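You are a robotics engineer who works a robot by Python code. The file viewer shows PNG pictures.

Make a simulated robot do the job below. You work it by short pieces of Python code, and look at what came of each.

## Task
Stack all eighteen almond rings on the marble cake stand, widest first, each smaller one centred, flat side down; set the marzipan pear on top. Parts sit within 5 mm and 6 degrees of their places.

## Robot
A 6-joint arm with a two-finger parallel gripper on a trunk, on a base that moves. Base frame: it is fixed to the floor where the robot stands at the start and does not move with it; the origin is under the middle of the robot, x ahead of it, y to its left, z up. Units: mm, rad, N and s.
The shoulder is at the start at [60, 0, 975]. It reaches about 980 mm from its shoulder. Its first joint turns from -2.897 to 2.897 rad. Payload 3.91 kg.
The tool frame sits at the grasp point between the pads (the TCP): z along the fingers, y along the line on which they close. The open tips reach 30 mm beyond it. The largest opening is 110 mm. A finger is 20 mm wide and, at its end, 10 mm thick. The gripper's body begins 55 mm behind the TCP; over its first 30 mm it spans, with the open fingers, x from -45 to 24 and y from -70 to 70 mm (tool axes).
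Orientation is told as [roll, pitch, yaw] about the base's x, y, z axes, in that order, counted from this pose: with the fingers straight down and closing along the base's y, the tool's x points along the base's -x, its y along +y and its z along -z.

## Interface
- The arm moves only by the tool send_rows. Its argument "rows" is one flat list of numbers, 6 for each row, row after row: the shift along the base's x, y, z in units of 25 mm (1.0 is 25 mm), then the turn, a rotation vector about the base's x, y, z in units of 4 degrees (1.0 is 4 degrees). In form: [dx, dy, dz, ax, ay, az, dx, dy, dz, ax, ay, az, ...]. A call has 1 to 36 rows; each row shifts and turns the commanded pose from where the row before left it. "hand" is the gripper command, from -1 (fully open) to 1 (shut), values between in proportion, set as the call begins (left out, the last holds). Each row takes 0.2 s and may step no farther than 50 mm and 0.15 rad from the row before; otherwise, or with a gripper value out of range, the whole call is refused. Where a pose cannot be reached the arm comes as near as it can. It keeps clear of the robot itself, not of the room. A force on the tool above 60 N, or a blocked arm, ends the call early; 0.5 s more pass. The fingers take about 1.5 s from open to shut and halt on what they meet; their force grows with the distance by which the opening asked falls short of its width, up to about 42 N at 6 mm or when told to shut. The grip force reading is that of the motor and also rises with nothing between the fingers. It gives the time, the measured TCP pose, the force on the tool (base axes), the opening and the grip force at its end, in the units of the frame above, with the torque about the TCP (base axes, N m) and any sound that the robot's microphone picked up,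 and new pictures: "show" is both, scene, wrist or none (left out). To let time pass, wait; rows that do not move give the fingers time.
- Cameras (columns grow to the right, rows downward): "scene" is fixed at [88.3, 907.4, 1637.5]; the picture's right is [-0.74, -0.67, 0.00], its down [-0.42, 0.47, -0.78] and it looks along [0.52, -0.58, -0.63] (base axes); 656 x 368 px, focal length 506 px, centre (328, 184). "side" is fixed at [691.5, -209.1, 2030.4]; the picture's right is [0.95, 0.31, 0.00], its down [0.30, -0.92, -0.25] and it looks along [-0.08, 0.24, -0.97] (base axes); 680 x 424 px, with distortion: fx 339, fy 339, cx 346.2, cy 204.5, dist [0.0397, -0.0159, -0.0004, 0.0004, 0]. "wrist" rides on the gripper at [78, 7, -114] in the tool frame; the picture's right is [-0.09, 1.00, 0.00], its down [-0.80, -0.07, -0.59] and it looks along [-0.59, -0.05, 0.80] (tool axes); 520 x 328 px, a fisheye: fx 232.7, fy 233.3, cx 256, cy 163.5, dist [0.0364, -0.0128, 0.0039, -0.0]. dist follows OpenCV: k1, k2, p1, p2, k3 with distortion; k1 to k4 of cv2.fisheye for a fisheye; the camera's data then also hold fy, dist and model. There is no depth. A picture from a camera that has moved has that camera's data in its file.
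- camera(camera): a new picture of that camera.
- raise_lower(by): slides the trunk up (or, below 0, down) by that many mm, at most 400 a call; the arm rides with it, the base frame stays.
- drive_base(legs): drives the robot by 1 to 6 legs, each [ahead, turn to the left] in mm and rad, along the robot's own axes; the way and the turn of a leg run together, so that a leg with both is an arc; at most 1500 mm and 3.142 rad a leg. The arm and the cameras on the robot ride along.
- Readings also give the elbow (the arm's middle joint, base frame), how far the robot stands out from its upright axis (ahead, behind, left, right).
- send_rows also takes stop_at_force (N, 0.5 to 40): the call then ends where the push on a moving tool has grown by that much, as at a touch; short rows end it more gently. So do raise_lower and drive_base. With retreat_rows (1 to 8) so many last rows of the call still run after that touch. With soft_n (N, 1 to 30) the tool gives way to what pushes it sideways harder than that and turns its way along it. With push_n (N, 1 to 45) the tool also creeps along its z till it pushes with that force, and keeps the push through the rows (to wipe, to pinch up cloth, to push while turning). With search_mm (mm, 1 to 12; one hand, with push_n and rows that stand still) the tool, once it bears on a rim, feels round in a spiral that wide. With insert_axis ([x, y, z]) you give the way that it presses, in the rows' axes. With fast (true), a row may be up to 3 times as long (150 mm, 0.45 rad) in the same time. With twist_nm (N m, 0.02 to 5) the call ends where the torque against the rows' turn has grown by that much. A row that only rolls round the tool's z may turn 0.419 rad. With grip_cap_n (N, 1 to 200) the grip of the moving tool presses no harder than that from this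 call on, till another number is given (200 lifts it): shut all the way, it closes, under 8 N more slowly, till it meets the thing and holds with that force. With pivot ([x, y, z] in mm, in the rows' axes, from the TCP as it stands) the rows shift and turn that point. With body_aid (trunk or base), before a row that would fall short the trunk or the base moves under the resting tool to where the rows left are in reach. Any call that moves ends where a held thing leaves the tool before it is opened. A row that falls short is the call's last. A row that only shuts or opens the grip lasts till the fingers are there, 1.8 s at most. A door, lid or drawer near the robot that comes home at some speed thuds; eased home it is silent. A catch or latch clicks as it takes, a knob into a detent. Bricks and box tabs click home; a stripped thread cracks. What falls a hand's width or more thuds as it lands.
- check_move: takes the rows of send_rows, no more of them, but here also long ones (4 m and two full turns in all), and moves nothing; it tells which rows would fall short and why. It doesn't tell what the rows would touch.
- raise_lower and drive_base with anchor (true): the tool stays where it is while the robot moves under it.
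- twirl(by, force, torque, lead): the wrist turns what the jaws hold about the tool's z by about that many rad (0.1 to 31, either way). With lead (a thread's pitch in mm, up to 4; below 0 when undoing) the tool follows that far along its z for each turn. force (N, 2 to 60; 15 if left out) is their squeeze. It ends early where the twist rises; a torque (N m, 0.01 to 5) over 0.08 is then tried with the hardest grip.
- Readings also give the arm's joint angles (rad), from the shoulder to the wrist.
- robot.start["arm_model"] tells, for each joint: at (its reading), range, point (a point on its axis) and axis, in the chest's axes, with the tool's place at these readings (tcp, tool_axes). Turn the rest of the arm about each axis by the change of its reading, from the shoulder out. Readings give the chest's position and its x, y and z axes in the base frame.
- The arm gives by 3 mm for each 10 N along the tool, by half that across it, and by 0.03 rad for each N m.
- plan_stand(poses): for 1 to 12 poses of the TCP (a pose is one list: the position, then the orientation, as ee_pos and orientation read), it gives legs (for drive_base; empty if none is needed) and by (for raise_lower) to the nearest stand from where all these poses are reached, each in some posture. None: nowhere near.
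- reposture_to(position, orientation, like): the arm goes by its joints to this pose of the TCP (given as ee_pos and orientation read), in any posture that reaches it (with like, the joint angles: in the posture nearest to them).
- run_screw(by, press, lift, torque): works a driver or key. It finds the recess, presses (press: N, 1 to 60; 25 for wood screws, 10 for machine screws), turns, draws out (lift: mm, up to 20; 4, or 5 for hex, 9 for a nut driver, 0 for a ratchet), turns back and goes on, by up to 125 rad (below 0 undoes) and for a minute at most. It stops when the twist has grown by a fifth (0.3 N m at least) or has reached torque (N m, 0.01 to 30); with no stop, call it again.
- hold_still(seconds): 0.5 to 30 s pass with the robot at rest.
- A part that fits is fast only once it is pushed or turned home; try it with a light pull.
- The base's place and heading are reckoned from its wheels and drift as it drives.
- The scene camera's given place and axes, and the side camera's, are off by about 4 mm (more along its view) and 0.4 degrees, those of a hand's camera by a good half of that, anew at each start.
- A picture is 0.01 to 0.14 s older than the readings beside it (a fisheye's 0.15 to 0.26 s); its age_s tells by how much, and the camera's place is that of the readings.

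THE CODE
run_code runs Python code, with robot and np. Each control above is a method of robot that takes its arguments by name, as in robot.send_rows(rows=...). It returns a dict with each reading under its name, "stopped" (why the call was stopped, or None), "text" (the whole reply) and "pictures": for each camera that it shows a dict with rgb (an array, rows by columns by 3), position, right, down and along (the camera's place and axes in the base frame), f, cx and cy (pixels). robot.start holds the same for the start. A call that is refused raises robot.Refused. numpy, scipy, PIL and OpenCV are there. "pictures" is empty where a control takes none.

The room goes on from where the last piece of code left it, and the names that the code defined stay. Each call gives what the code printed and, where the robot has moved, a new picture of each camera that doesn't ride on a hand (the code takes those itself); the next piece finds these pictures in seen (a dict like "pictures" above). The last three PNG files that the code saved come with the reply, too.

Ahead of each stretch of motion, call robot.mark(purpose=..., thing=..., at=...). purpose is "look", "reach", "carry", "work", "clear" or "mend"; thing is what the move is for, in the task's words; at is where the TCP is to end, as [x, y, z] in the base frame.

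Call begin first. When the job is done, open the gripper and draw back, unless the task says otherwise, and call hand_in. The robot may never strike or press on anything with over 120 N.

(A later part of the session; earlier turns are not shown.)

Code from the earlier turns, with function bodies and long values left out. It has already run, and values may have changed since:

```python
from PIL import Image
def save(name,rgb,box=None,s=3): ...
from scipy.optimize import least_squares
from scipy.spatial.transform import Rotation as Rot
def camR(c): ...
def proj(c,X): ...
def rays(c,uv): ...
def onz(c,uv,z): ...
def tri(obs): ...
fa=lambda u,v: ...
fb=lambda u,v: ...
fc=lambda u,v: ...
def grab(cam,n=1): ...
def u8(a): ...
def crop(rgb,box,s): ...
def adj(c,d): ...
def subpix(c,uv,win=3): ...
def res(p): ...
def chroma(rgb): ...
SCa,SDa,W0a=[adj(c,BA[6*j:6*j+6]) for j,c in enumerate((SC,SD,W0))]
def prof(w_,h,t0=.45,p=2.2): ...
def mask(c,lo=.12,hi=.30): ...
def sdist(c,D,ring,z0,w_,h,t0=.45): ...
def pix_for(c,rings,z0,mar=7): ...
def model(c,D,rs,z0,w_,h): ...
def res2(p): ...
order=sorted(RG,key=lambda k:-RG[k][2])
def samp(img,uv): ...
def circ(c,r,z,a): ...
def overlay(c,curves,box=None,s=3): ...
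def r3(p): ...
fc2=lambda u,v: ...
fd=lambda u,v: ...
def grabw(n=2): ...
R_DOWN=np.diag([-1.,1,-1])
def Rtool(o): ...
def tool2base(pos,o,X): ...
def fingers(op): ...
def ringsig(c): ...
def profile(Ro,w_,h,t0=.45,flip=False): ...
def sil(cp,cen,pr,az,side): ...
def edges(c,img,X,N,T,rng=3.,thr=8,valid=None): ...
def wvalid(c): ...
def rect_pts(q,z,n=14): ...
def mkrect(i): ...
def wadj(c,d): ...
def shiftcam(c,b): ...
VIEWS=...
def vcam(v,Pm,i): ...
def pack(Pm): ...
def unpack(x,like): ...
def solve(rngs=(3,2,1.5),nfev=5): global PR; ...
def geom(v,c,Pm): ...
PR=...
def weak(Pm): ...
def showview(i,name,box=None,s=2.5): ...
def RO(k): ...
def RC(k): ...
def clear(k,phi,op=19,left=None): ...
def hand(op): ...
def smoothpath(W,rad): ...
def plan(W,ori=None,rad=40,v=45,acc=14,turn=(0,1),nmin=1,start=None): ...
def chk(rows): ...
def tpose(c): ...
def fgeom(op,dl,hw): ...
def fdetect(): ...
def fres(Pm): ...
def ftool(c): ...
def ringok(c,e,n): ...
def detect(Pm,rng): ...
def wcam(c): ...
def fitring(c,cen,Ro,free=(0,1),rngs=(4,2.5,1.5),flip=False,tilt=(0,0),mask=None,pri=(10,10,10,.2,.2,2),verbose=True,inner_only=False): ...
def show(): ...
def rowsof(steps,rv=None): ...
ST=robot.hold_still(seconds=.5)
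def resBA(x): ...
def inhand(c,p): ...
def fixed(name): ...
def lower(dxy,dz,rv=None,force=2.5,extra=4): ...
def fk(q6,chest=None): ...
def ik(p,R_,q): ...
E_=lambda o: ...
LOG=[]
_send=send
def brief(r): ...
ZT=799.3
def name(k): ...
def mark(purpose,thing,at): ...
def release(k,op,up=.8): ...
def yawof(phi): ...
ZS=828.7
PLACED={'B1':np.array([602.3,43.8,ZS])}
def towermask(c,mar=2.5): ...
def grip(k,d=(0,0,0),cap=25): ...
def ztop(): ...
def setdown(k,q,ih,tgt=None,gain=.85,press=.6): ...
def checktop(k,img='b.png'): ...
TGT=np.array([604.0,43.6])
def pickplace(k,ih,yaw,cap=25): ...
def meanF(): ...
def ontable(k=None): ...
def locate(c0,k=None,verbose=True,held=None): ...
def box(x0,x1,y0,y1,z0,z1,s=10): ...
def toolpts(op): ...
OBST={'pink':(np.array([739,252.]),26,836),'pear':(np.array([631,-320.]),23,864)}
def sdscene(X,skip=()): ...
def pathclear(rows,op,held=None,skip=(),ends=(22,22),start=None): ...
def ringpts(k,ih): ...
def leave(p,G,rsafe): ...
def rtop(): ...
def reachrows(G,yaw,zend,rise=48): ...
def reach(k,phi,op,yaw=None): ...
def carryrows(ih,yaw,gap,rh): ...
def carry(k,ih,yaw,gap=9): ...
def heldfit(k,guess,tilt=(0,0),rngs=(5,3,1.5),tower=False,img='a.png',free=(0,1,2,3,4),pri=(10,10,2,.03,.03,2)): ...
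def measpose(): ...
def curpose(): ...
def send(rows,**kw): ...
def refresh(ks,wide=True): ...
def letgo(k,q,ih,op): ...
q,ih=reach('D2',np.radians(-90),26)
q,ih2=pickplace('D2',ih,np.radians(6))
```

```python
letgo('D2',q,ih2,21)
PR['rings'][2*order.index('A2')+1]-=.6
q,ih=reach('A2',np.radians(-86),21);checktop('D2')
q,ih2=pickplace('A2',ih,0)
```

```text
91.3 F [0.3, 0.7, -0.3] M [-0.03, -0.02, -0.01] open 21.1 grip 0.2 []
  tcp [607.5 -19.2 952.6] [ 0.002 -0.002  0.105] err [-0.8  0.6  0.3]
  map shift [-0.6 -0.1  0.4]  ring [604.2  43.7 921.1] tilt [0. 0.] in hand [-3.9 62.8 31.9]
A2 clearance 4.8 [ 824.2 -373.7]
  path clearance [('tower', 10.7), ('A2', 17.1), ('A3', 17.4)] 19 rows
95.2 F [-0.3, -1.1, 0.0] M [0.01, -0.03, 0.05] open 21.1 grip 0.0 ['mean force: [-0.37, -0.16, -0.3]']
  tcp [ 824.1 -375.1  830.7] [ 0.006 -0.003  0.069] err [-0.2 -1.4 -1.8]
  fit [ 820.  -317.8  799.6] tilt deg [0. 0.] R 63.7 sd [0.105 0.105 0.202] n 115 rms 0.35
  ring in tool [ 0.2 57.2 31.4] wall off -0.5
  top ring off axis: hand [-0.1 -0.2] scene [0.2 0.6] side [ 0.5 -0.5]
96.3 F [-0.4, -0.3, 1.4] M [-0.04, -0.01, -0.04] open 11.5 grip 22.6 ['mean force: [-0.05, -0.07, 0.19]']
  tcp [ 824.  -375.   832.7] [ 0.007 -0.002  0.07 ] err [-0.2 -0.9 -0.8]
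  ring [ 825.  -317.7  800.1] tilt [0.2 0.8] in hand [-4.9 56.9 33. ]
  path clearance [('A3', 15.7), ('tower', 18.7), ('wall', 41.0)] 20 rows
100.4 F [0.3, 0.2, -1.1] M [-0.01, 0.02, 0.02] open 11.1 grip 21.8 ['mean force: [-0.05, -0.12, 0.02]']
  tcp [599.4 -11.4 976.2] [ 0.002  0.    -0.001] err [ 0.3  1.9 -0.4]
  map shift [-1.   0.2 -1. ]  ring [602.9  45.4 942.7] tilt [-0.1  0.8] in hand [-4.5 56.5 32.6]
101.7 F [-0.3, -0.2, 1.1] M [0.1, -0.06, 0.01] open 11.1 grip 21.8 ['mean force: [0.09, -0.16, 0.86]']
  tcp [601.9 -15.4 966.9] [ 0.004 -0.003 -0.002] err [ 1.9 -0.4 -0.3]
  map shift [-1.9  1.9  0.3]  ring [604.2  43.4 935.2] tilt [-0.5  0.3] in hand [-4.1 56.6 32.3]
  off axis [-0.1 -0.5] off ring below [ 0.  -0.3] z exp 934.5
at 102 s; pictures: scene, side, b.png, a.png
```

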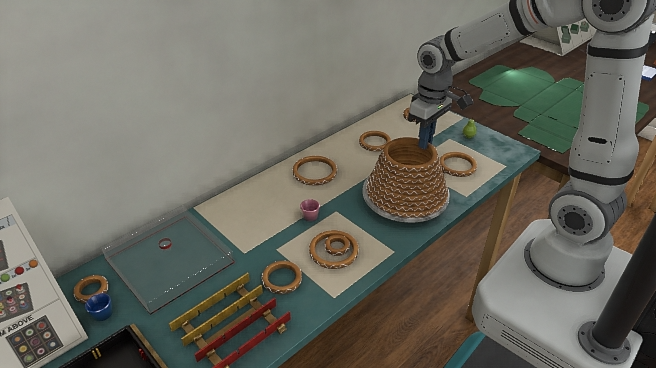

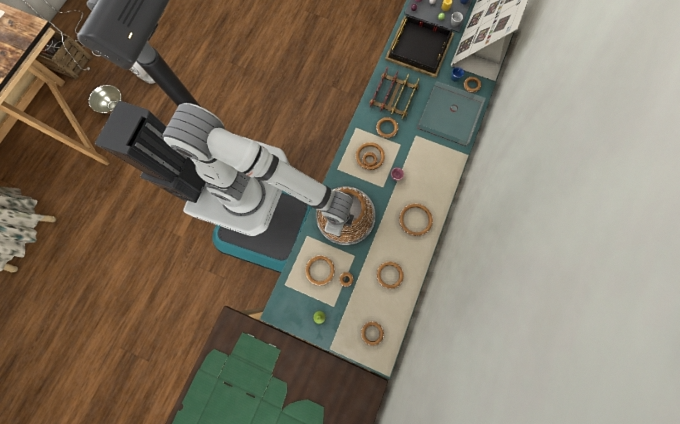

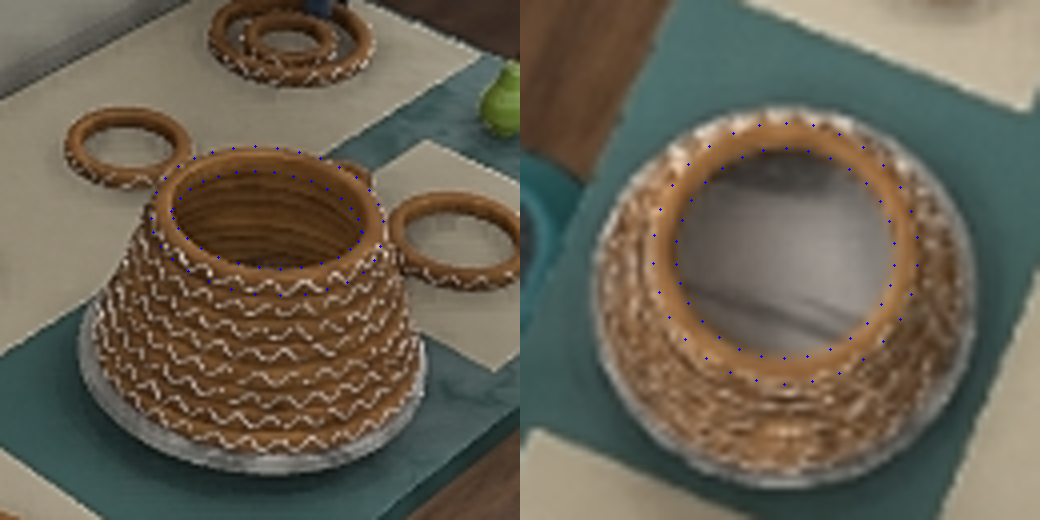

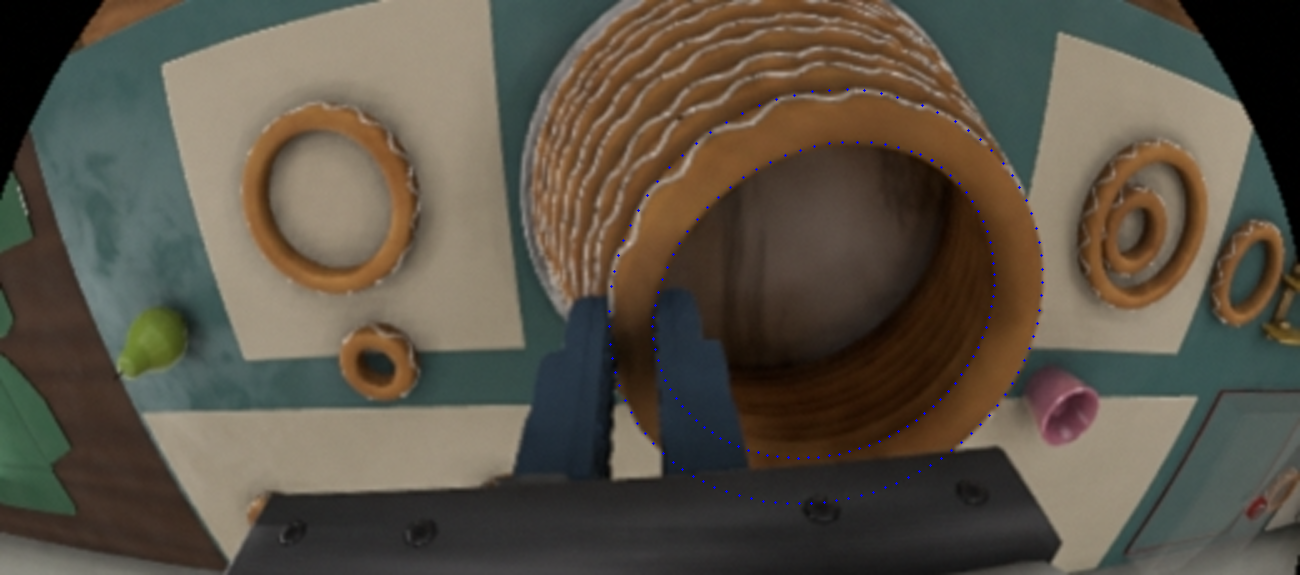

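```python
def fitring(c,cen,Ro,free=(0,1),rngs=(4,2.5,1.5),flip=False,tilt=(0,0),mask=None,pri=(10,10,10,.2,.2,2),verbose=True):
    p=np.r_[cen,tilt,Ro].astype(float);p0=p.copy();free=list(free);n=90;az=np.tile(np.arange(n)*2*np.pi/n,2);side=np.repeat([1,-1],n)
    rs=ringsig(c);red=c['rgb'][...,0].astype(np.float32);val=wvalid(c) if c.get('model')=='fisheye' else np.ones(rs.shape,bool)
    def g(p):
        Rr=Rot.from_rotvec([p[3],p[4],0]).as_matrix();X,N,T=sil(Rr.T@(c['position']-p[:3]),[0,0,0],profile(p[5],*PR['shape'],flip=flip),az,side)
        return X@Rr.T+p[:3],N@Rr.T,T@Rr.T
    for rng in rngs:
        X,N,T=g(p);e,nn,ok=edges(c,rs,X,N,T,rng,6,val);col=ringok(c,e,nn)
        if mask is not None:
            near=(side<0)&(N[:,2]>-.12)&(((c['position']-p[:3])[:2]@np.c_[np.cos(az),np.sin(az)].T)>0)
            col=(col&(samp(mask.astype(np.float32),e)>.99))|(near&(col|(samp(red,e+1.8*nn)<.7*samp(red,e-1.8*nn))))
        ok&=col
        def f(x):
            q=p.copy();q[free]=x;r=((proj(c,g(q)[0][ok])-e[ok])*nn[ok]).sum(1)/.5
            return np.r_[np.sign(r)*np.sqrt(2*np.log1p(r*r/2))*.6,((q-p0)/pri)[free]]
        s=least_squares(f,p[free],x_scale='jac');p[free]=s.x
    sd=np.sqrt(np.diag(np.linalg.inv(s.jac.T@s.jac)));r=((proj(c,g(p)[0][ok])-e[ok])*nn[ok]).sum(1)
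    global LASTFIT;LASTFIT=(int(ok.sum()),sd[:3].round(2))
    if verbose: print('  fit',p[:3].round(1),'tilt deg',np.degrees(p[3:5]).round(1),'R',p[5].round(1),'sd',sd.round(3),'n',ok.sum(),'rms',round(float(np.median(abs(r))*1.48),2))
    return p,g(p)[0]
q,ih2=heldfit('A2',ih2,tower=True,rngs=(3,1.5));print(LASTFIT)
def reachrows(G,yaw,zend,rise=54):
    p,_=curpose();z1=p[2]+rise;M=leave(p,G,rtop()+55);W=[[p[0],p[1],z1]];d=np.linalg.norm(G-p[:2])
    if M is not None and np.linalg.norm(M-p[:2])>25 and np.linalg.norm(G-M)>40: W.append([*M,z1-2]);d=np.linalg.norm(G-M)
    W+=[[G[0],G[1],max(zend+70,z1-.8*d)],[G[0],G[1],zend+4]]
    rows=plan(W,[0,0,yaw],rad=[24]+[45]*(len(W)-3)+[38],turn=(.1,.8))
    return np.vstack([rows,rowsof([[0,0,-2.5],[0,0,-1.5],[0,0,0],[0,0,0]])])
letgo('A2',q,ih2,26)
q,ih=reach('C2',np.radians(90),26);checktop('A2');refresh(['A3'])
q,ih2=pickplace('C2',ih,0);print(LASTFIT)
```

```text
map shift [-2.   1.9  0.3]  ring [604.3  43.8 935.7] tilt [-1.6  0.7] in hand [-4.1 57.1 31.8]
(37, array([0.3 , 0.26, 0.45]))
102.5 F [0.0, 0.0, -0.1] M [0.01, 0.01, 0.02] open 25.6 grip 0.0 []
  tcp [601.9 -15.3 966.7] [ 0.004 -0.003 -0.002] err [ 1.8 -0.3 -0.4]
  map shift [-1.9  1.8  0.3]  ring [605.1  43.8 934.4] tilt [0. 0.] in hand [-4.9 57.1 32.8]
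C2 clearance 90.3 [853.8 166.8]
  path clearance [('C2', 16.4), ('tower', 17.8), ('wall', 60.1)] 18 rows
106.2 F [0.3, -0.2, 0.2] M [0.0, -0.01, 0.0] open 25.6 grip 0.1 ['mean force: [-0.02, -0.01, -0.82]']
  tcp [854.2 167.3 833.5] [ 0.006 -0.002 -0.002] err [0.4 0.5 1. ]
  fit [854.3 113.5 801.3] tilt deg [0. 0.] R 59.2 sd [0.109 0.142 0.222] n 118 rms 0.32
  ring in tool [ -0.2 -54.   31.9] wall off 0.8
  top ring off axis: hand [ 0.8 -0. ] scene [1.3 0.8] side [1.5 0.6]
   A3 moved [[-1.0, 1.3], [-0.6, -0.1]]
108.0 F [-0.1, -0.4, 0.6] M [-0.02, -0.02, 0.0] open 14.6 grip 24.2 ['mean force: [0.23, 0.13, 0.46]']
  tcp [853.2 168.1 833.9] [ 0.004 -0.001 -0.002] err [-0.6  1.8  0.7]
  ring [852.5 114.9 801.1] tilt [-0.2  0.3] in hand [  0.6 -53.3  32.7]
  path clearance [('tower', 18.6), ('wall', 56.9), ('stand', 90.4)] 17 rows
111.5 F [-0.5, -0.2, 0.0] M [0.06, 0.02, 0.02] open 14.6 grip 24.6 ['mean force: [-0.11, 0.32, -0.53]']
  tcp [604.2  97.5 989.3] [ 0.004 -0.002 -0.003] err [-0.4  0.6 -0.1]
  map shift [-0.7  0.3 -0.3]  ring [602.5  44.9 956.4] tilt [0.3 0. ] in hand [  1.  -53.1  32.4]
112.8 F [-0.2, -0.3, 3.8] M [-0.03, 0.02, 0.01] open 14.6 grip 24.4 ['mean force: [-0.4, -0.16, 2.79]']
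  tcp [607.2  96.4 980.2] [ 0.004 -0.    -0.003] err [1.2 0.6 0.5]
  map shift [-1.2  0.8  0.1]  ring [604.9  44.2 947.6] tilt [0.3 0.1] in hand [  0.9 -53.1  32.4]
  off axis [0.6 0.4] off ring below [-0.2  0.4] z exp 947.8
(40, array([0.31, 0.42, 0.76]))
at 113 s; pictures: scene, side, b.png, a.png
```

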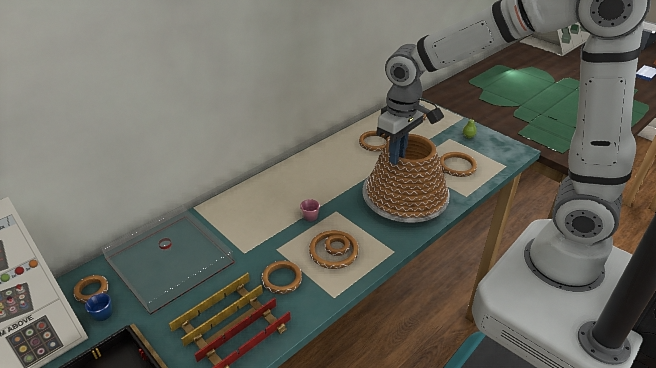

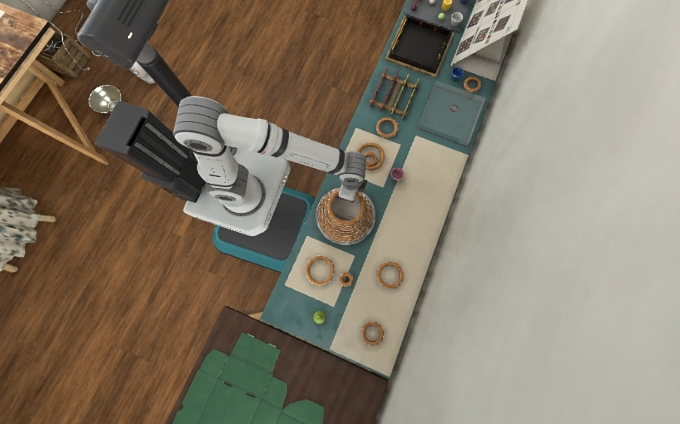

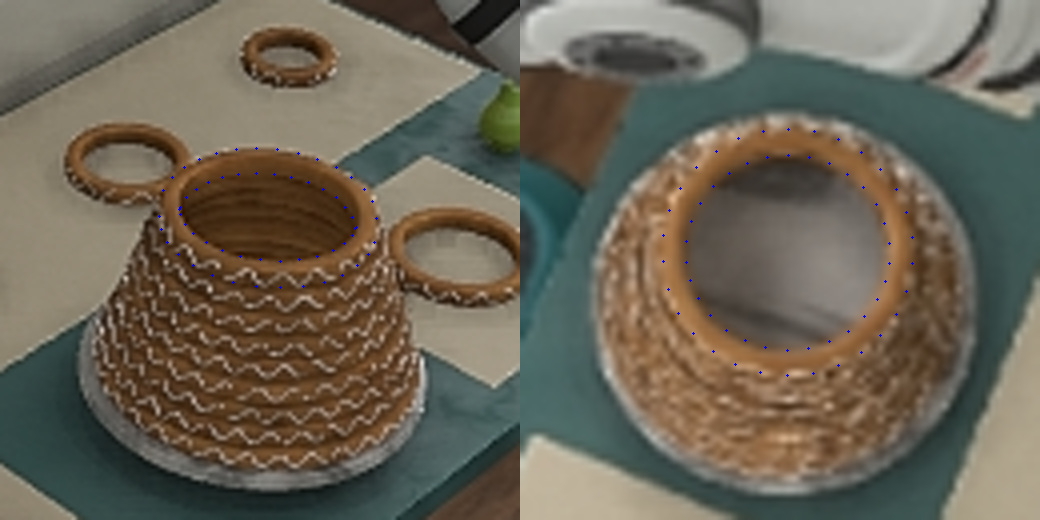

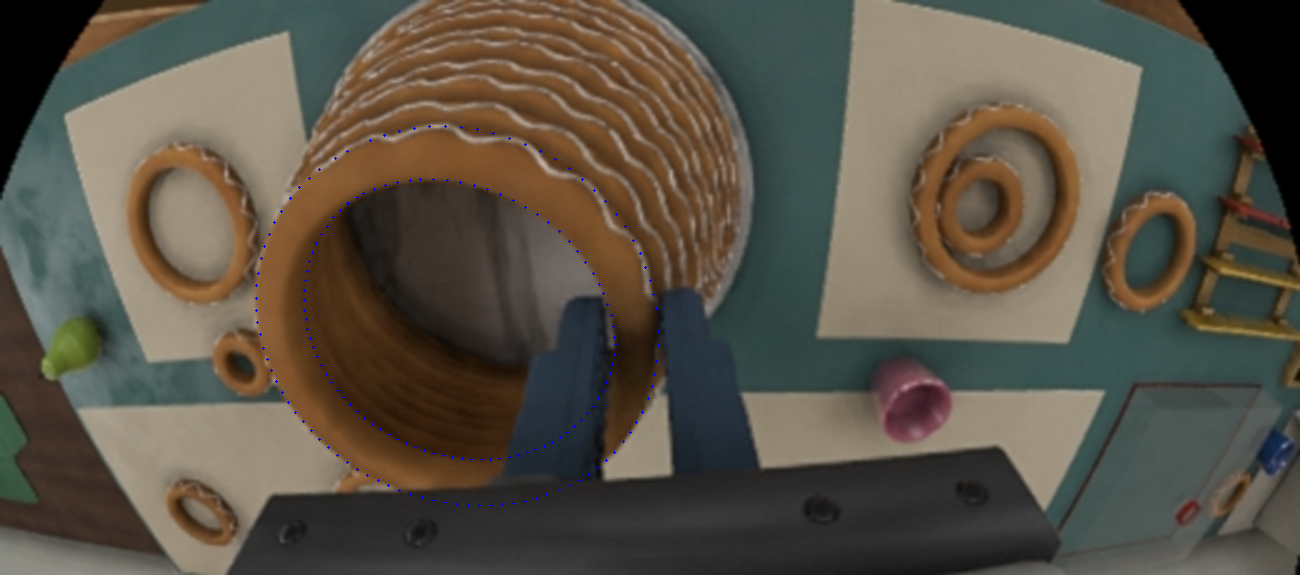

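```python
def pickplace(k,ih,yaw,cap=25):
    p,R_=curpose();Rt=R_.as_matrix()@R_DOWN;off=np.sign(ih[1])*(abs(ih[1])-RO(k)+6);d=Rt@[0,off*.7,0];d[2]=-np.clip(ih[2]-32.4,-1,1.5)
    grip(k,d,cap);assert 10<ST['opening']<17
    q,ih=heldfit(k,ih,img=None,rngs=(8,5,3,1.5))
    carry(k,ih,yaw)
    q,ih2=heldfit(k,ih,tower=True,pri=(5,2,1,.015,.015,2))
    assert np.linalg.norm(q[:2]-TGT)<7 and abs(q[2]-ztop()-9)<5 and np.abs(q[3:5]).max()<.05
    return setdown(k,q,ih2)
letgo('C2',q,ih2,26)
q,ih=reach('F2',np.radians(92),26);checktop('C2')
q,ih2=pickplace('F2',ih,0,cap=20);print(LASTFIT)
```

```text
113.6 F [-0.1, 0.6, 0.5] M [0.02, -0.02, 0.02] open 25.7 grip 0.1 []
  tcp [607.3  95.8 980.4] [ 0.005 -0.002 -0.002] err [1.3 0.  0.2]
  map shift [-1.5  1.3 -1.4]  ring [604.8  43.8 947. ] tilt [0. 0.] in hand [  1.  -53.5  31.7]
F2 clearance 11.6 [617.4 348.1]
  path clearance [('tower', 13.6), ('F2', 17.8), ('F3', 20.3)] 16 rows
116.9 F [0.5, 0.5, 0.2] M [0.01, 0.01, 0.0] open 25.7 grip 0.1 ['mean force: [-0.29, 0.07, -0.18]']
  tcp [618.5 348.3 831.5] [ 0.001 -0.002  0.031] err [ 1.   0.2 -1. ]
  fit [620.  299.3 800.5] tilt deg [0. 0.] R 54.7 sd [0.114 0.138 0.251] n 104 rms 0.41
  ring in tool [  0.  -49.1  30.9] wall off 0.4
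  top ring off axis: hand [ 0.5 -0. ] scene [1.1 0.5] side [ 1.3 -2.3]
118.3 F [-1.2, -0.1, 0.8] M [-0.01, 0.02, 0.0] open 14.5 grip 20.0 ['mean force: [-0.24, -0.08, 0.15]']
  tcp [617.  348.8 832.4] [ 0.002 -0.002  0.031] err [-0.4  0.9 -1.1]
  ring [618.8 300.3 800. ] tilt [0.  0.1] in hand [ -0.3 -48.5  32.4]
  path clearance [('F3', 14.5), ('tower', 18.7), ('G', 35.8)] 17 rows
121.8 F [-0.1, 0.5, -0.4] M [0.01, 0.0, -0.03] open 14.5 grip 20.3 ['mean force: [0.19, 0.12, -0.07]']
  tcp [ 604.2   91.1 1001.5] [-0.002  0.001 -0.003] err [ 0.4 -1.  -0.5]
  map shift [-1.3  1.1 -0.4]  ring [603.   43.8 968.8] tilt [-0.1  0.3] in hand [ -0.3 -48.4  32.5]
123.1 F [0.4, 1.1, 2.9] M [0.04, -0.01, -0.01] open 14.5 grip 20.2 ['mean force: [1.21, 0.4, 2.85]']
  tcp [604.2  91.8 993.2] [-0.001  0.001 -0.001] err [-0.4 -0.2  0.5]
  map shift [-0.2  1.2  0.1]  ring [604.2  44.7 960.9] tilt [-0.4  0.8] in hand [ -0.3 -48.3  32.4]
  off axis [-0.1  0.9] off ring below [-0.5  1. ] z exp 960.7
(43, array([0.34, 0.42, 0.78]))
at 123 s; pictures: scene, side, b.png, a.png
```

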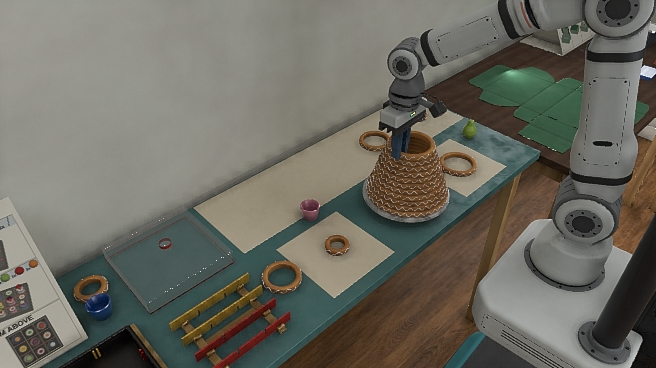

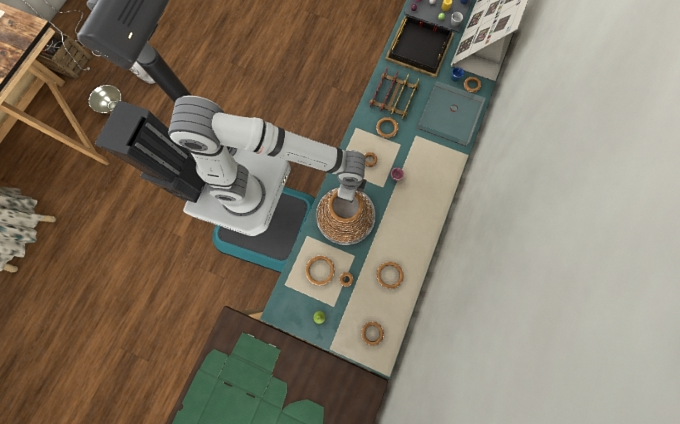

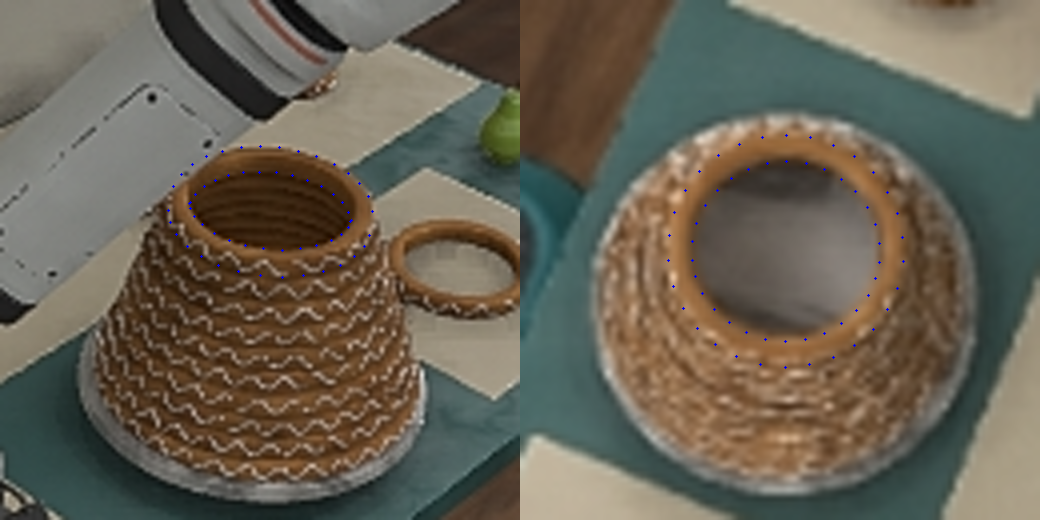

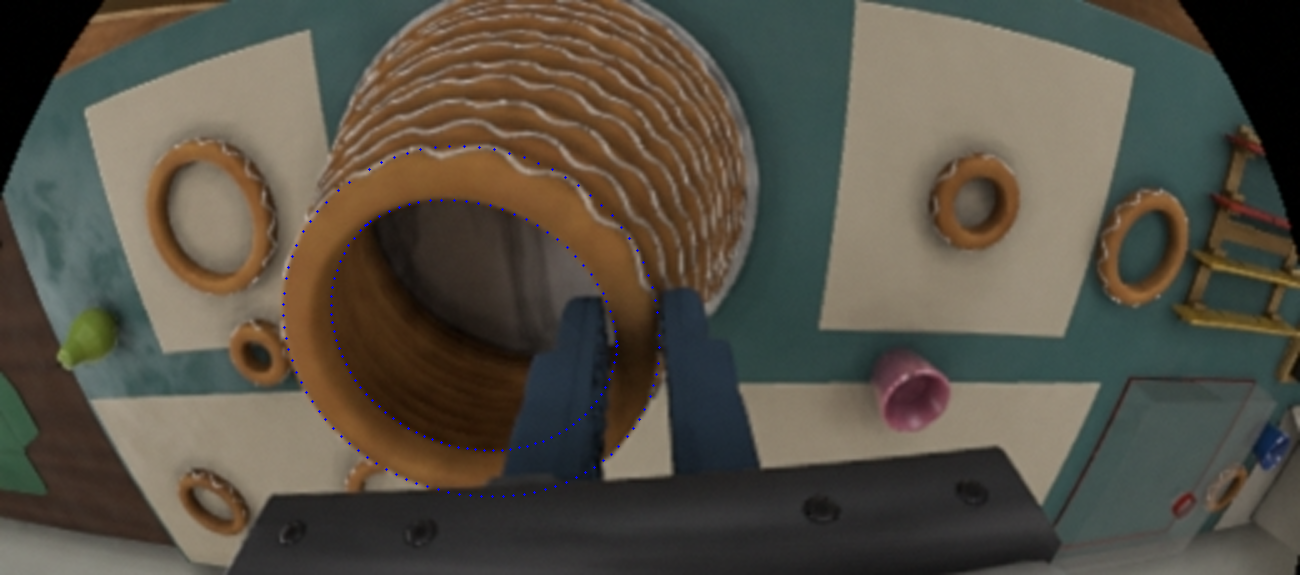

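```python
letgo('F2',q,ih2,26)
q,ih=reach('E2',np.radians(-90),26);checktop('F2');refresh(['F3','G'])
q,ih2=pickplace('E2',ih,0,cap=20);print(LASTFIT)
```

```text
123.9 F [0.0, 0.5, 0.3] M [-0.02, 0.02, 0.02] open 25.6 grip 0.1 []
  tcp [605.8  93.3 992.1] [-0.    -0.    -0.002] err [ 1.2  1.2 -1.1]
  map shift [-1.6 -0.2 -0.2]  ring [604.   44.4 960.5] tilt [0. 0.] in hand [  0.  -48.6  31.4]
E2 clearance 67.8 [ 580.2 -214.5]
  path clearance [('tower', 13.1), ('E2', 17.3), ('pear', 50.5)] 18 rows
127.6 F [0.2, 0.2, 0.2] M [0.0, -0.01, 0.01] open 25.6 grip 0.1 ['mean force: [0.21, -0.38, -0.44]']
  tcp [ 581.9 -215.   833.1] [ 0.    -0.001  0.   ] err [ 1.7 -0.5  0.6]
  fit [ 579.5 -172.3  800.6] tilt deg [0. 0.] R 50.1 sd [0.11  0.091 0.199] n 140 rms 0.28
  ring in tool [ 2.4 42.8 32.5] wall off -1.4
  top ring off axis: hand [-0.3  0.6] scene [1.8 2.2] side [ 1.  -2.5]
   F3 moved [[-0.3, -0.7], [-0.1, -0.3]]
   G moved [[0.1, -0.6], [0.9, 1.4]]
129.0 F [-1.0, 0.5, -0.3] M [-0.04, -0.02, -0.02] open 14.1 grip 20.5 ['mean force: [-0.11, -0.03, -0.02]']
  tcp [ 580.  -213.8  831.8] [-0.001 -0.001 -0.001] err [-0.4  1.7 -0.6]
  ring [ 581.8 -169.7  800.4] tilt [0.2 0. ] in hand [-1.7 44.1 31.4]
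  path clearance [('tower', 18.6), ('S', 27.0), ('pear', 49.3)] 17 rows
132.5 F [-0.2, 0.4, -0.2] M [-0.04, 0.0, 0.01] open 14.1 grip 20.2 ['mean force: [0.06, 0.24, -0.68]']
  tcp [ 602.5   -0.2 1014.7] [-0.001  0.    -0.001] err [0.2 0.4 0.4]
  map shift [-1.3  0.7 -0.5]  ring [602.6  44.4 983.4] tilt [-0.5  0.3] in hand [-1.4 43.9 30.7]
133.8 F [0.4, -0.5, 4.7] M [-0.02, 0.03, 0.0] open 14.1 grip 20.5 ['mean force: [-0.17, -0.57, 4.45]']
  tcp [ 603.4   -0.5 1004.6] [-0.001  0.001 -0.001] err [-0.1  0.7  1. ]
  map shift [-0.5  0.7  0.5]  ring [604.1  44.  974.7] tilt [-0.6  0.7] in hand [-1.2 43.9 30.4]
  off axis [-0.2  0.2] off ring below [ 0.1 -0.4] z exp 973.9
(49, array([0.33, 0.22, 0.51]))
at 134 s; pictures: scene, side, b.png, a.png
```

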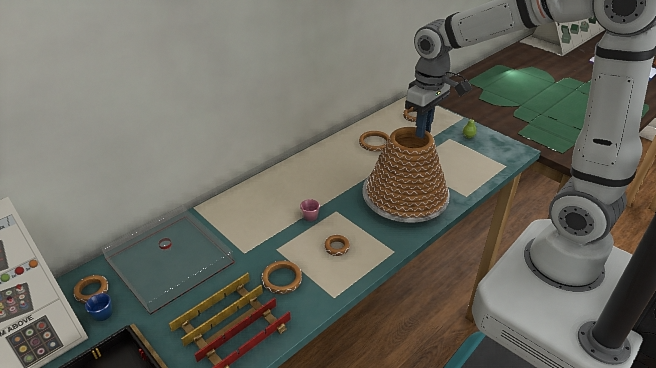

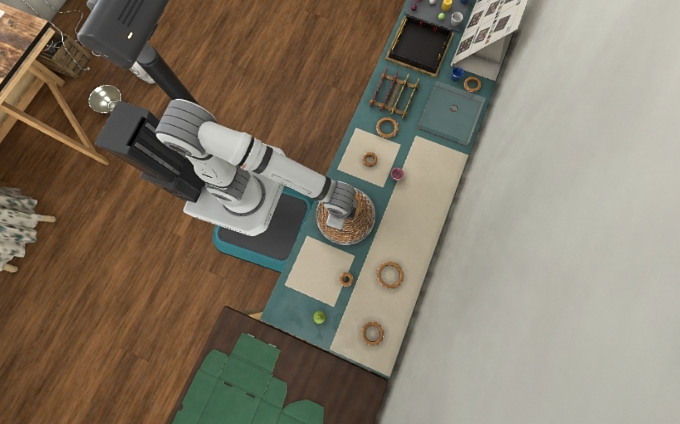

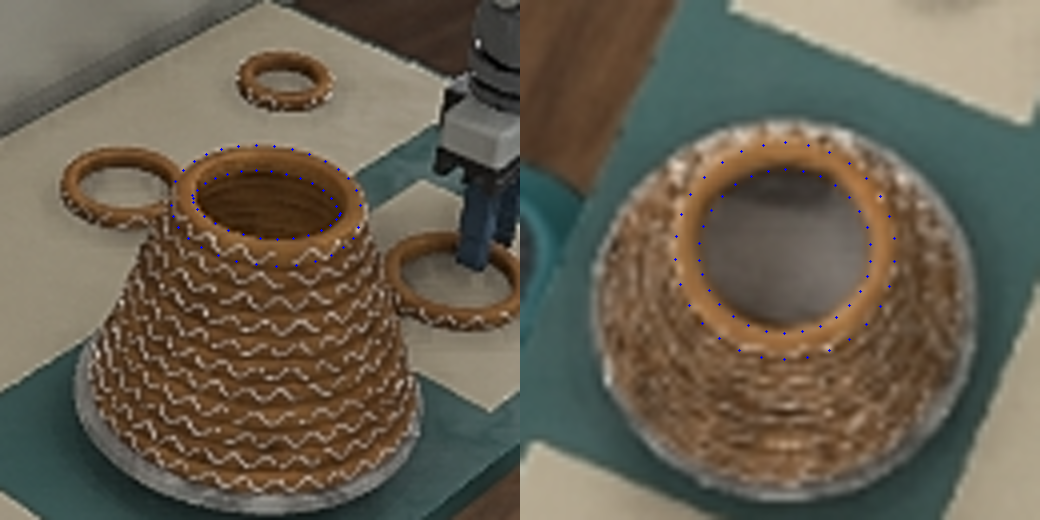

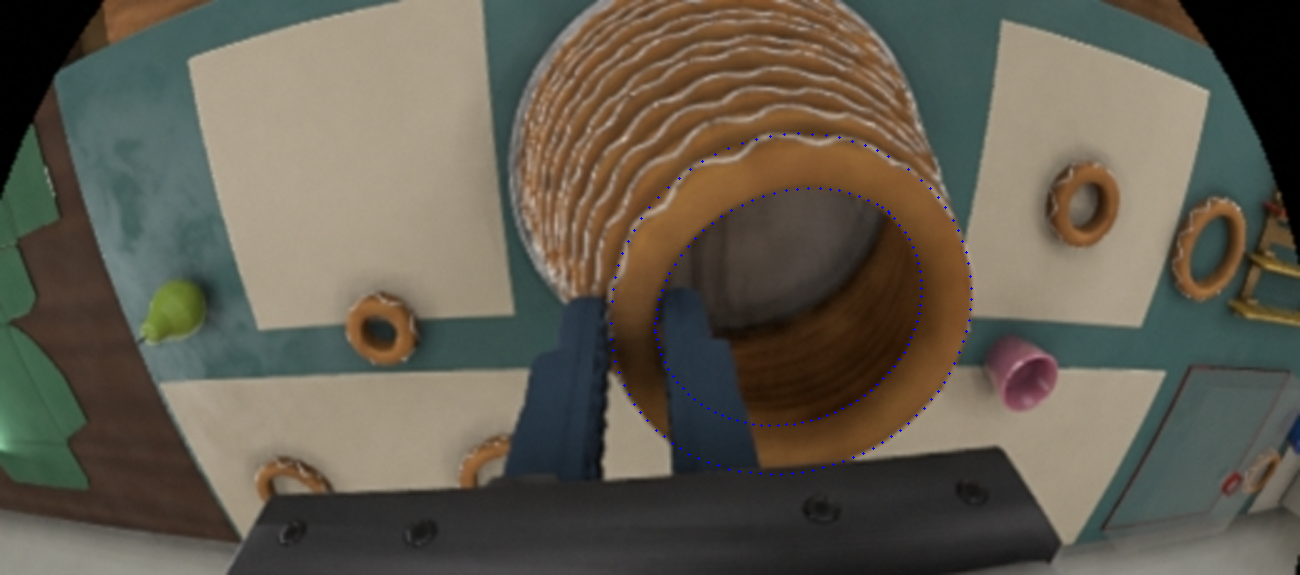

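```python
letgo('E2',q,ih2,26)
q,ih=reach('B3',np.radians(-90),26);checktop('E2')
q,ih2=pickplace('B3',ih,0,cap=20);print(LASTFIT)
print('rack',[tri([(SCa,fa(*a)),(SDa,fb(*b))]) for a,b in(((313,813),(533,230)),((365,860),(490,213)),((419,914),(447,200)))])
```

```text
134.5 F [-0.2, -0.1, -0.1] M [0.01, 0.02, -0.02] open 26.4 grip 0.0 []
  tcp [ 603.4   -0.6 1004.4] [-0.001  0.002 -0.001] err [-0.2  0.6 -1.3]
  map shift [-0.5  0.7  0.5]  ring [604.5  44.2 974.1] tilt [0. 0.] in hand [-1.6 44.1 30.8]
B3 clearance 99 [ 820.5 -147.6]
  path clearance [('B3', 16.7), ('tower', 17.7), ('wall', 67.3)] 17 rows
138.1 F [0.1, -0.5, 0.4] M [0.0, -0.02, -0.04] open 26.4 grip 0.2 ['mean force: [0.17, 0.13, -0.14]']
  tcp [ 819.2 -147.2  830.2] [ 0.001  0.001 -0.001] err [-1.3  0.4 -2.3]
  fit [ 819.2 -108.8  800.9] tilt deg [0. 0.] R 45.6 sd [0.121 0.09  0.217] n 138 rms 0.33
  ring in tool [ 0.  38.4 29.4] wall off -1.2
Traceback (most recent call last):
  File "code41", line 3, in <module>
    q,ih=reach('B3',np.radians(-90),26);checktop('E2')
         ~~~~~^^^^^^^^^^^^^^^^^^^^^^^^^
  File "code32", line 48, in reach
    assert abs(abs(ih[1])-RO(k)+6)<4 and 30<ih[2]<36
           ^^^^^^^^^^^^^^^^^^^^^^^^^^^^^^^^^^^^^^^^^
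AssertionError
at 138 s; pictures: scene, side
```

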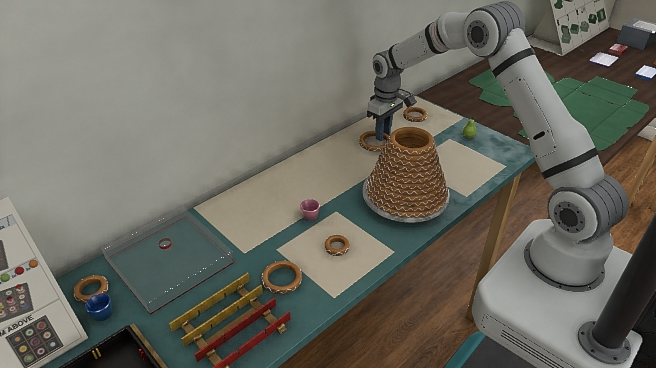

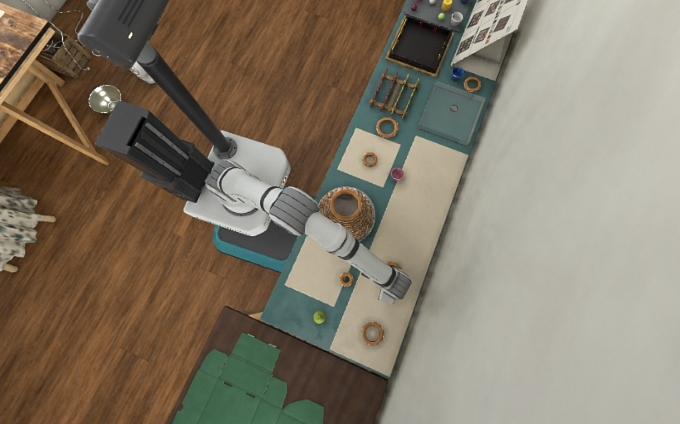

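```python
c=grabw(2);cc,dt=locate(c,'B3');print(curpose()[0])
for cam in(wcam(c),cc): fitring(cam,[819.2,-108.8,ZT],RO('B3'),(0,1,5))
for i,ks in((5,['B1','B2','B3','C1','C2']),(6,['F1','F2','F3','G','S']),(3,['E1','E2','S','F3','G'])):
    cam=vcam(VIEWS[i],PR,i)
    for k in ks:
        c0={'C2':[860.5,110.2],'S':[667,-168]}.get(k,RC(k));p,_=fitring(cam,[*c0,PR['zt'][0]],RO(k),(0,1,5),verbose=False);print(i,k,round(RO(k),2),round(p[5]-RO(k),2),end=' | ')
    print()
Image.fromarray(crop(c['rgb'],(130,30,420,210),4)).save('a.png')
```

```text
located: tips shift [ 0.6 -0.5 -0. ] n 41
[ 820.47136238 -147.53562909  832.43109512]
  fit [ 820.1 -108.5  799.3] tilt deg [0. 0.] R 46.1 sd [0.103 0.076 0.065] n 140 rms 0.41
  fit [ 820.6 -109.   799.3] tilt deg [0. 0.] R 46.0 sd [0.103 0.076 0.065] n 140 rms 0.4
5 B1 99.97 0.08 | 5 B2 72.79 0.27 | 5 B3 45.62 0.48 | 5 C1 86.38 0.14 | 5 C2 59.2 0.42 | 
6 F1 81.85 0.29 | 6 F2 54.68 0.32 | 6 F3 27.5 0.54 | 6 G 41.09 0.17 | 6 S 22.97 -0.65 | 
3 E1 77.32 -0.01 | 3 E2 50.15 0.01 | 3 S 22.97 -0.02 | 3 F3 27.5 -0.36 | 3 G 41.09 -1.16 |
at 138 s; pictures: a.png
```

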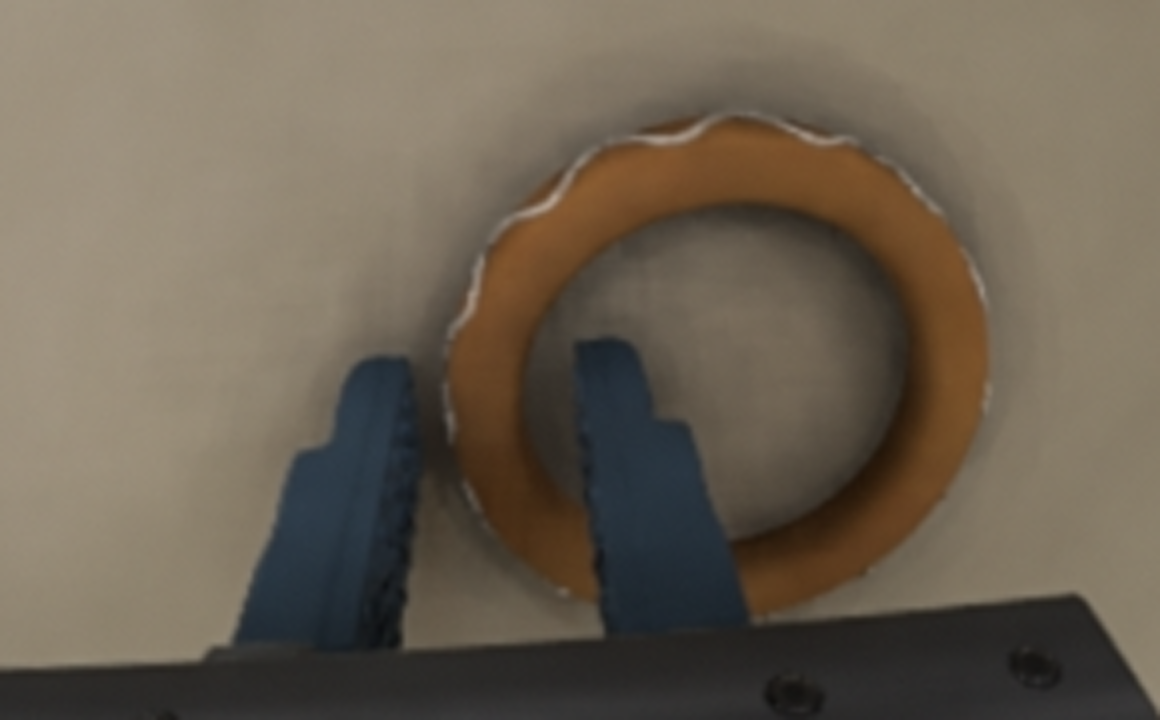

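```python
PR['dia']=np.array([100.05,4.5])
q,X=fitring(wcam(c),[820,-108.5,ZT],RO('B3'),(0,1,2));t,Rt=tpose(c);ih=Rt.T@(q[:3]-t);print(ih);checktop('E2')
q,ih2=pickplace('B3',ih,0,cap=20);print(LASTFIT)
print('rack',[tri([(SCa,fa(*a)),(SDa,fb(*b))]) for a,b in(((313,813),(533,230)),((365,860),(490,213)),((419,914),(447,200)))])
```

```text
fit [ 820.1 -108.5  799.4] tilt deg [0. 0.] R 46.0 sd [0.123 0.09  0.222] n 140 rms 0.4
[-0.85120135 38.71106827 30.90493421]
  top ring off axis: hand [0.2 0.4] scene [0.6 2.6] side [ 1.5 -2. ]
139.6 F [1.0, -1.2, 0.8] M [-0.02, 0.03, 0.01] open 13.9 grip 20.0 ['mean force: [-0.17, -0.02, 0.33]']
  tcp [ 819.7 -147.9  832.4] [-0.001  0.002 -0.   ] err [-0.7  0.6 -1. ]
  ring [ 822.5 -108.5  800.1] tilt [0.2 0.7] in hand [-2.8 39.4 32.3]
  path clearance [('tower', 18.5), ('wall', 67.3), ('S', 88.6)] 18 rows
143.2 F [-0.3, 0.2, -0.1] M [-0.01, 0.01, 0.01] open 13.8 grip 20.4 ['mean force: [-0.17, -0.31, -0.28]']
  tcp [ 601.5    3.5 1029.5] [-0.001  0.002 -0.004] err [ 0.4 -0.7  1. ]
  map shift [-1.6  0.9 -1.1]  ring [603.2  43.8 996.2] tilt [-0.1  0.9] in hand [-3.2 39.4 32.2]
144.5 F [0.0, 0.0, 0.5] M [-0.01, 0.03, -0.01] open 13.8 grip 20.1 ['mean force: [-0.12, -0.04, 0.13]']
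  tcp [ 603.     4.2 1018.6] [-0.001  0.001 -0.001] err [1.1 0.2 0.2]
  map shift [-1.5  1.1 -0.1]  ring [604.8  44.7 986.1] tilt [0.1 1.1] in hand [-3.3 39.4 32.3]
  off axis [0.6 0.8] off ring below [0.3 0.5] z exp 987.3
(28, array([0.59, 0.55, 0.69]))
rack [(array([692.76007112, 489.05463521, 822.66562878]), [array([-0.2, -0.1]), array([-0.1,  0.1])]), (array([647.50933919, 492.81964462, 824.2144967 ]), [array([-0.2, -0.1]), array([-0.1,  0.1])]), (array([603.34711132, 495.8783885 , 820.41236737]), [array([0., 0.]), array([ 0., -0.])])]
at 145 s; pictures: scene, side, b.png, a.png
```

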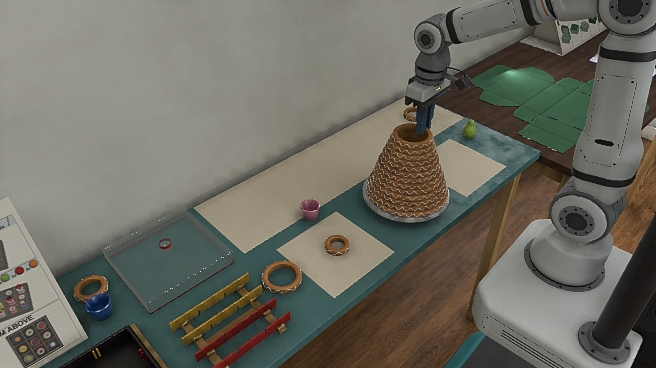

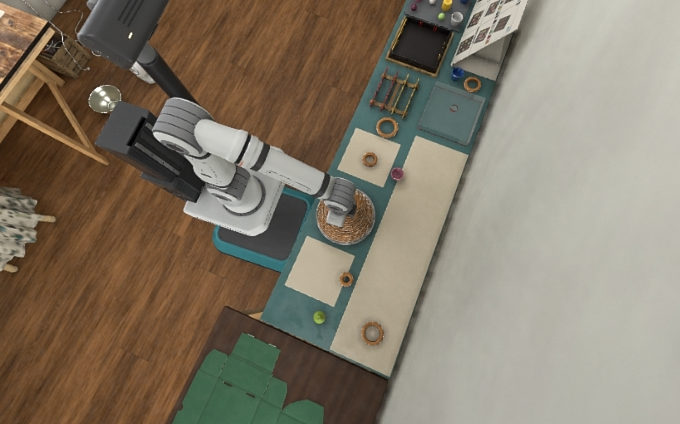

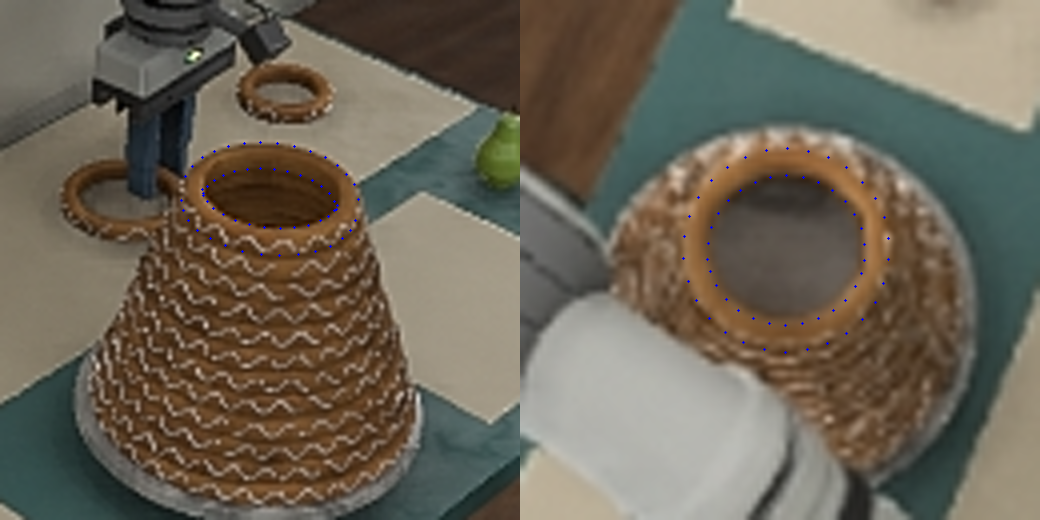

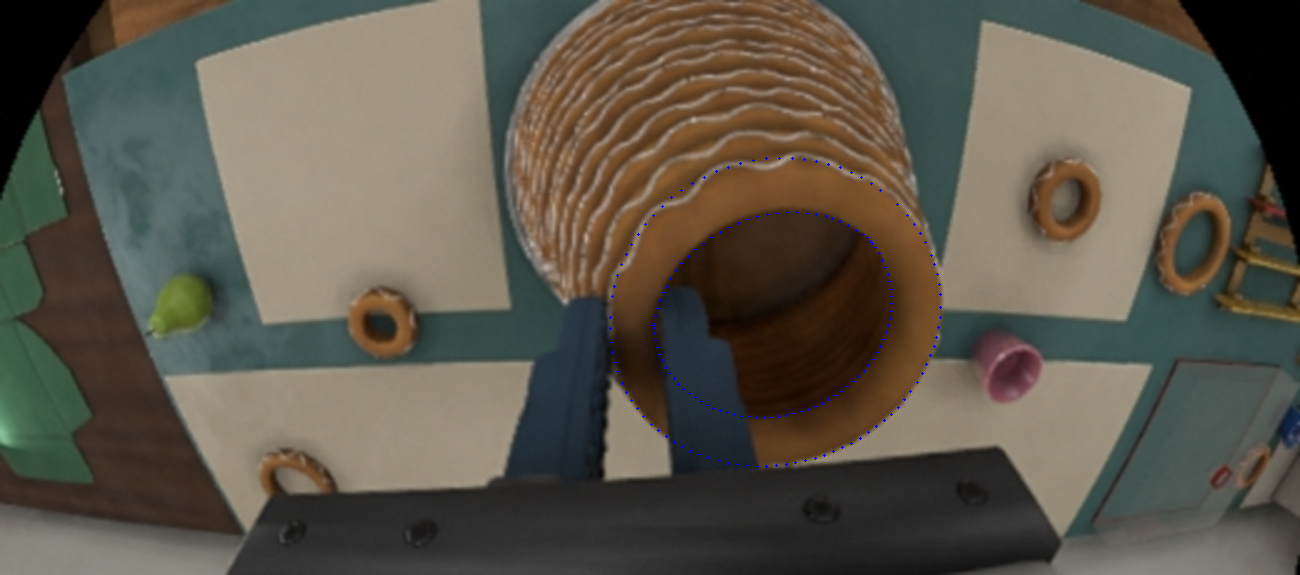

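```python
HR=13.1
for j,k in enumerate(PLACED): PLACED[k][2]=ZS+HR*j
for i,x in enumerate((560,603,647,693)): OBST['rack%d'%i]=(np.array([x+2.,504-(x-603)*.075]),8,826)
letgo('B3',q,ih2,26)
q,ih=reach('G',np.radians(-90),26);checktop('B3')
c=grabw(2);Image.fromarray(crop(c['rgb'],(180,30,500,210),4)).save('a.png');WG=c
```

```text
145.3 F [0.4, -0.3, 0.7] M [0.01, 0.03, 0.02] open 26.0 grip 0.0 []
  tcp [ 603.1    4.3 1018.4] [-0.001  0.002 -0.001] err [1.1 0.3 0.3]
  map shift [-1.5  0.8 -0.2]  ring [604.6  44.6 985.9] tilt [0. 0.] in hand [-3.  39.6 32.3]
G clearance 64.2 [647.4 400.1]
  path clearance [('G', 16.9), ('tower', 18.4), ('F3', 66.1)] 20 rows
149.4 F [0.1, 1.1, 0.3] M [-0.01, 0.01, 0.01] open 26.0 grip 0.0 ['mean force: [0.08, -0.18, -0.12]']
  tcp [647.2 400.8 833.2] [-0.002 -0.    -0.001] err [-0.1  0.7  0.7]
  fit [646.8 435.5 798.3] tilt deg [0. 0.] R 41.6 sd [0.143 0.108 0.278] n 139 rms 0.71
  ring in tool [ 0.5 34.8 34.9] wall off -0.8
  top ring off axis: hand [0.3 0.8] scene [4.4 0.3] side [-1.2  3.4]
at 149 s; pictures: scene, side, b.png, a.png
```

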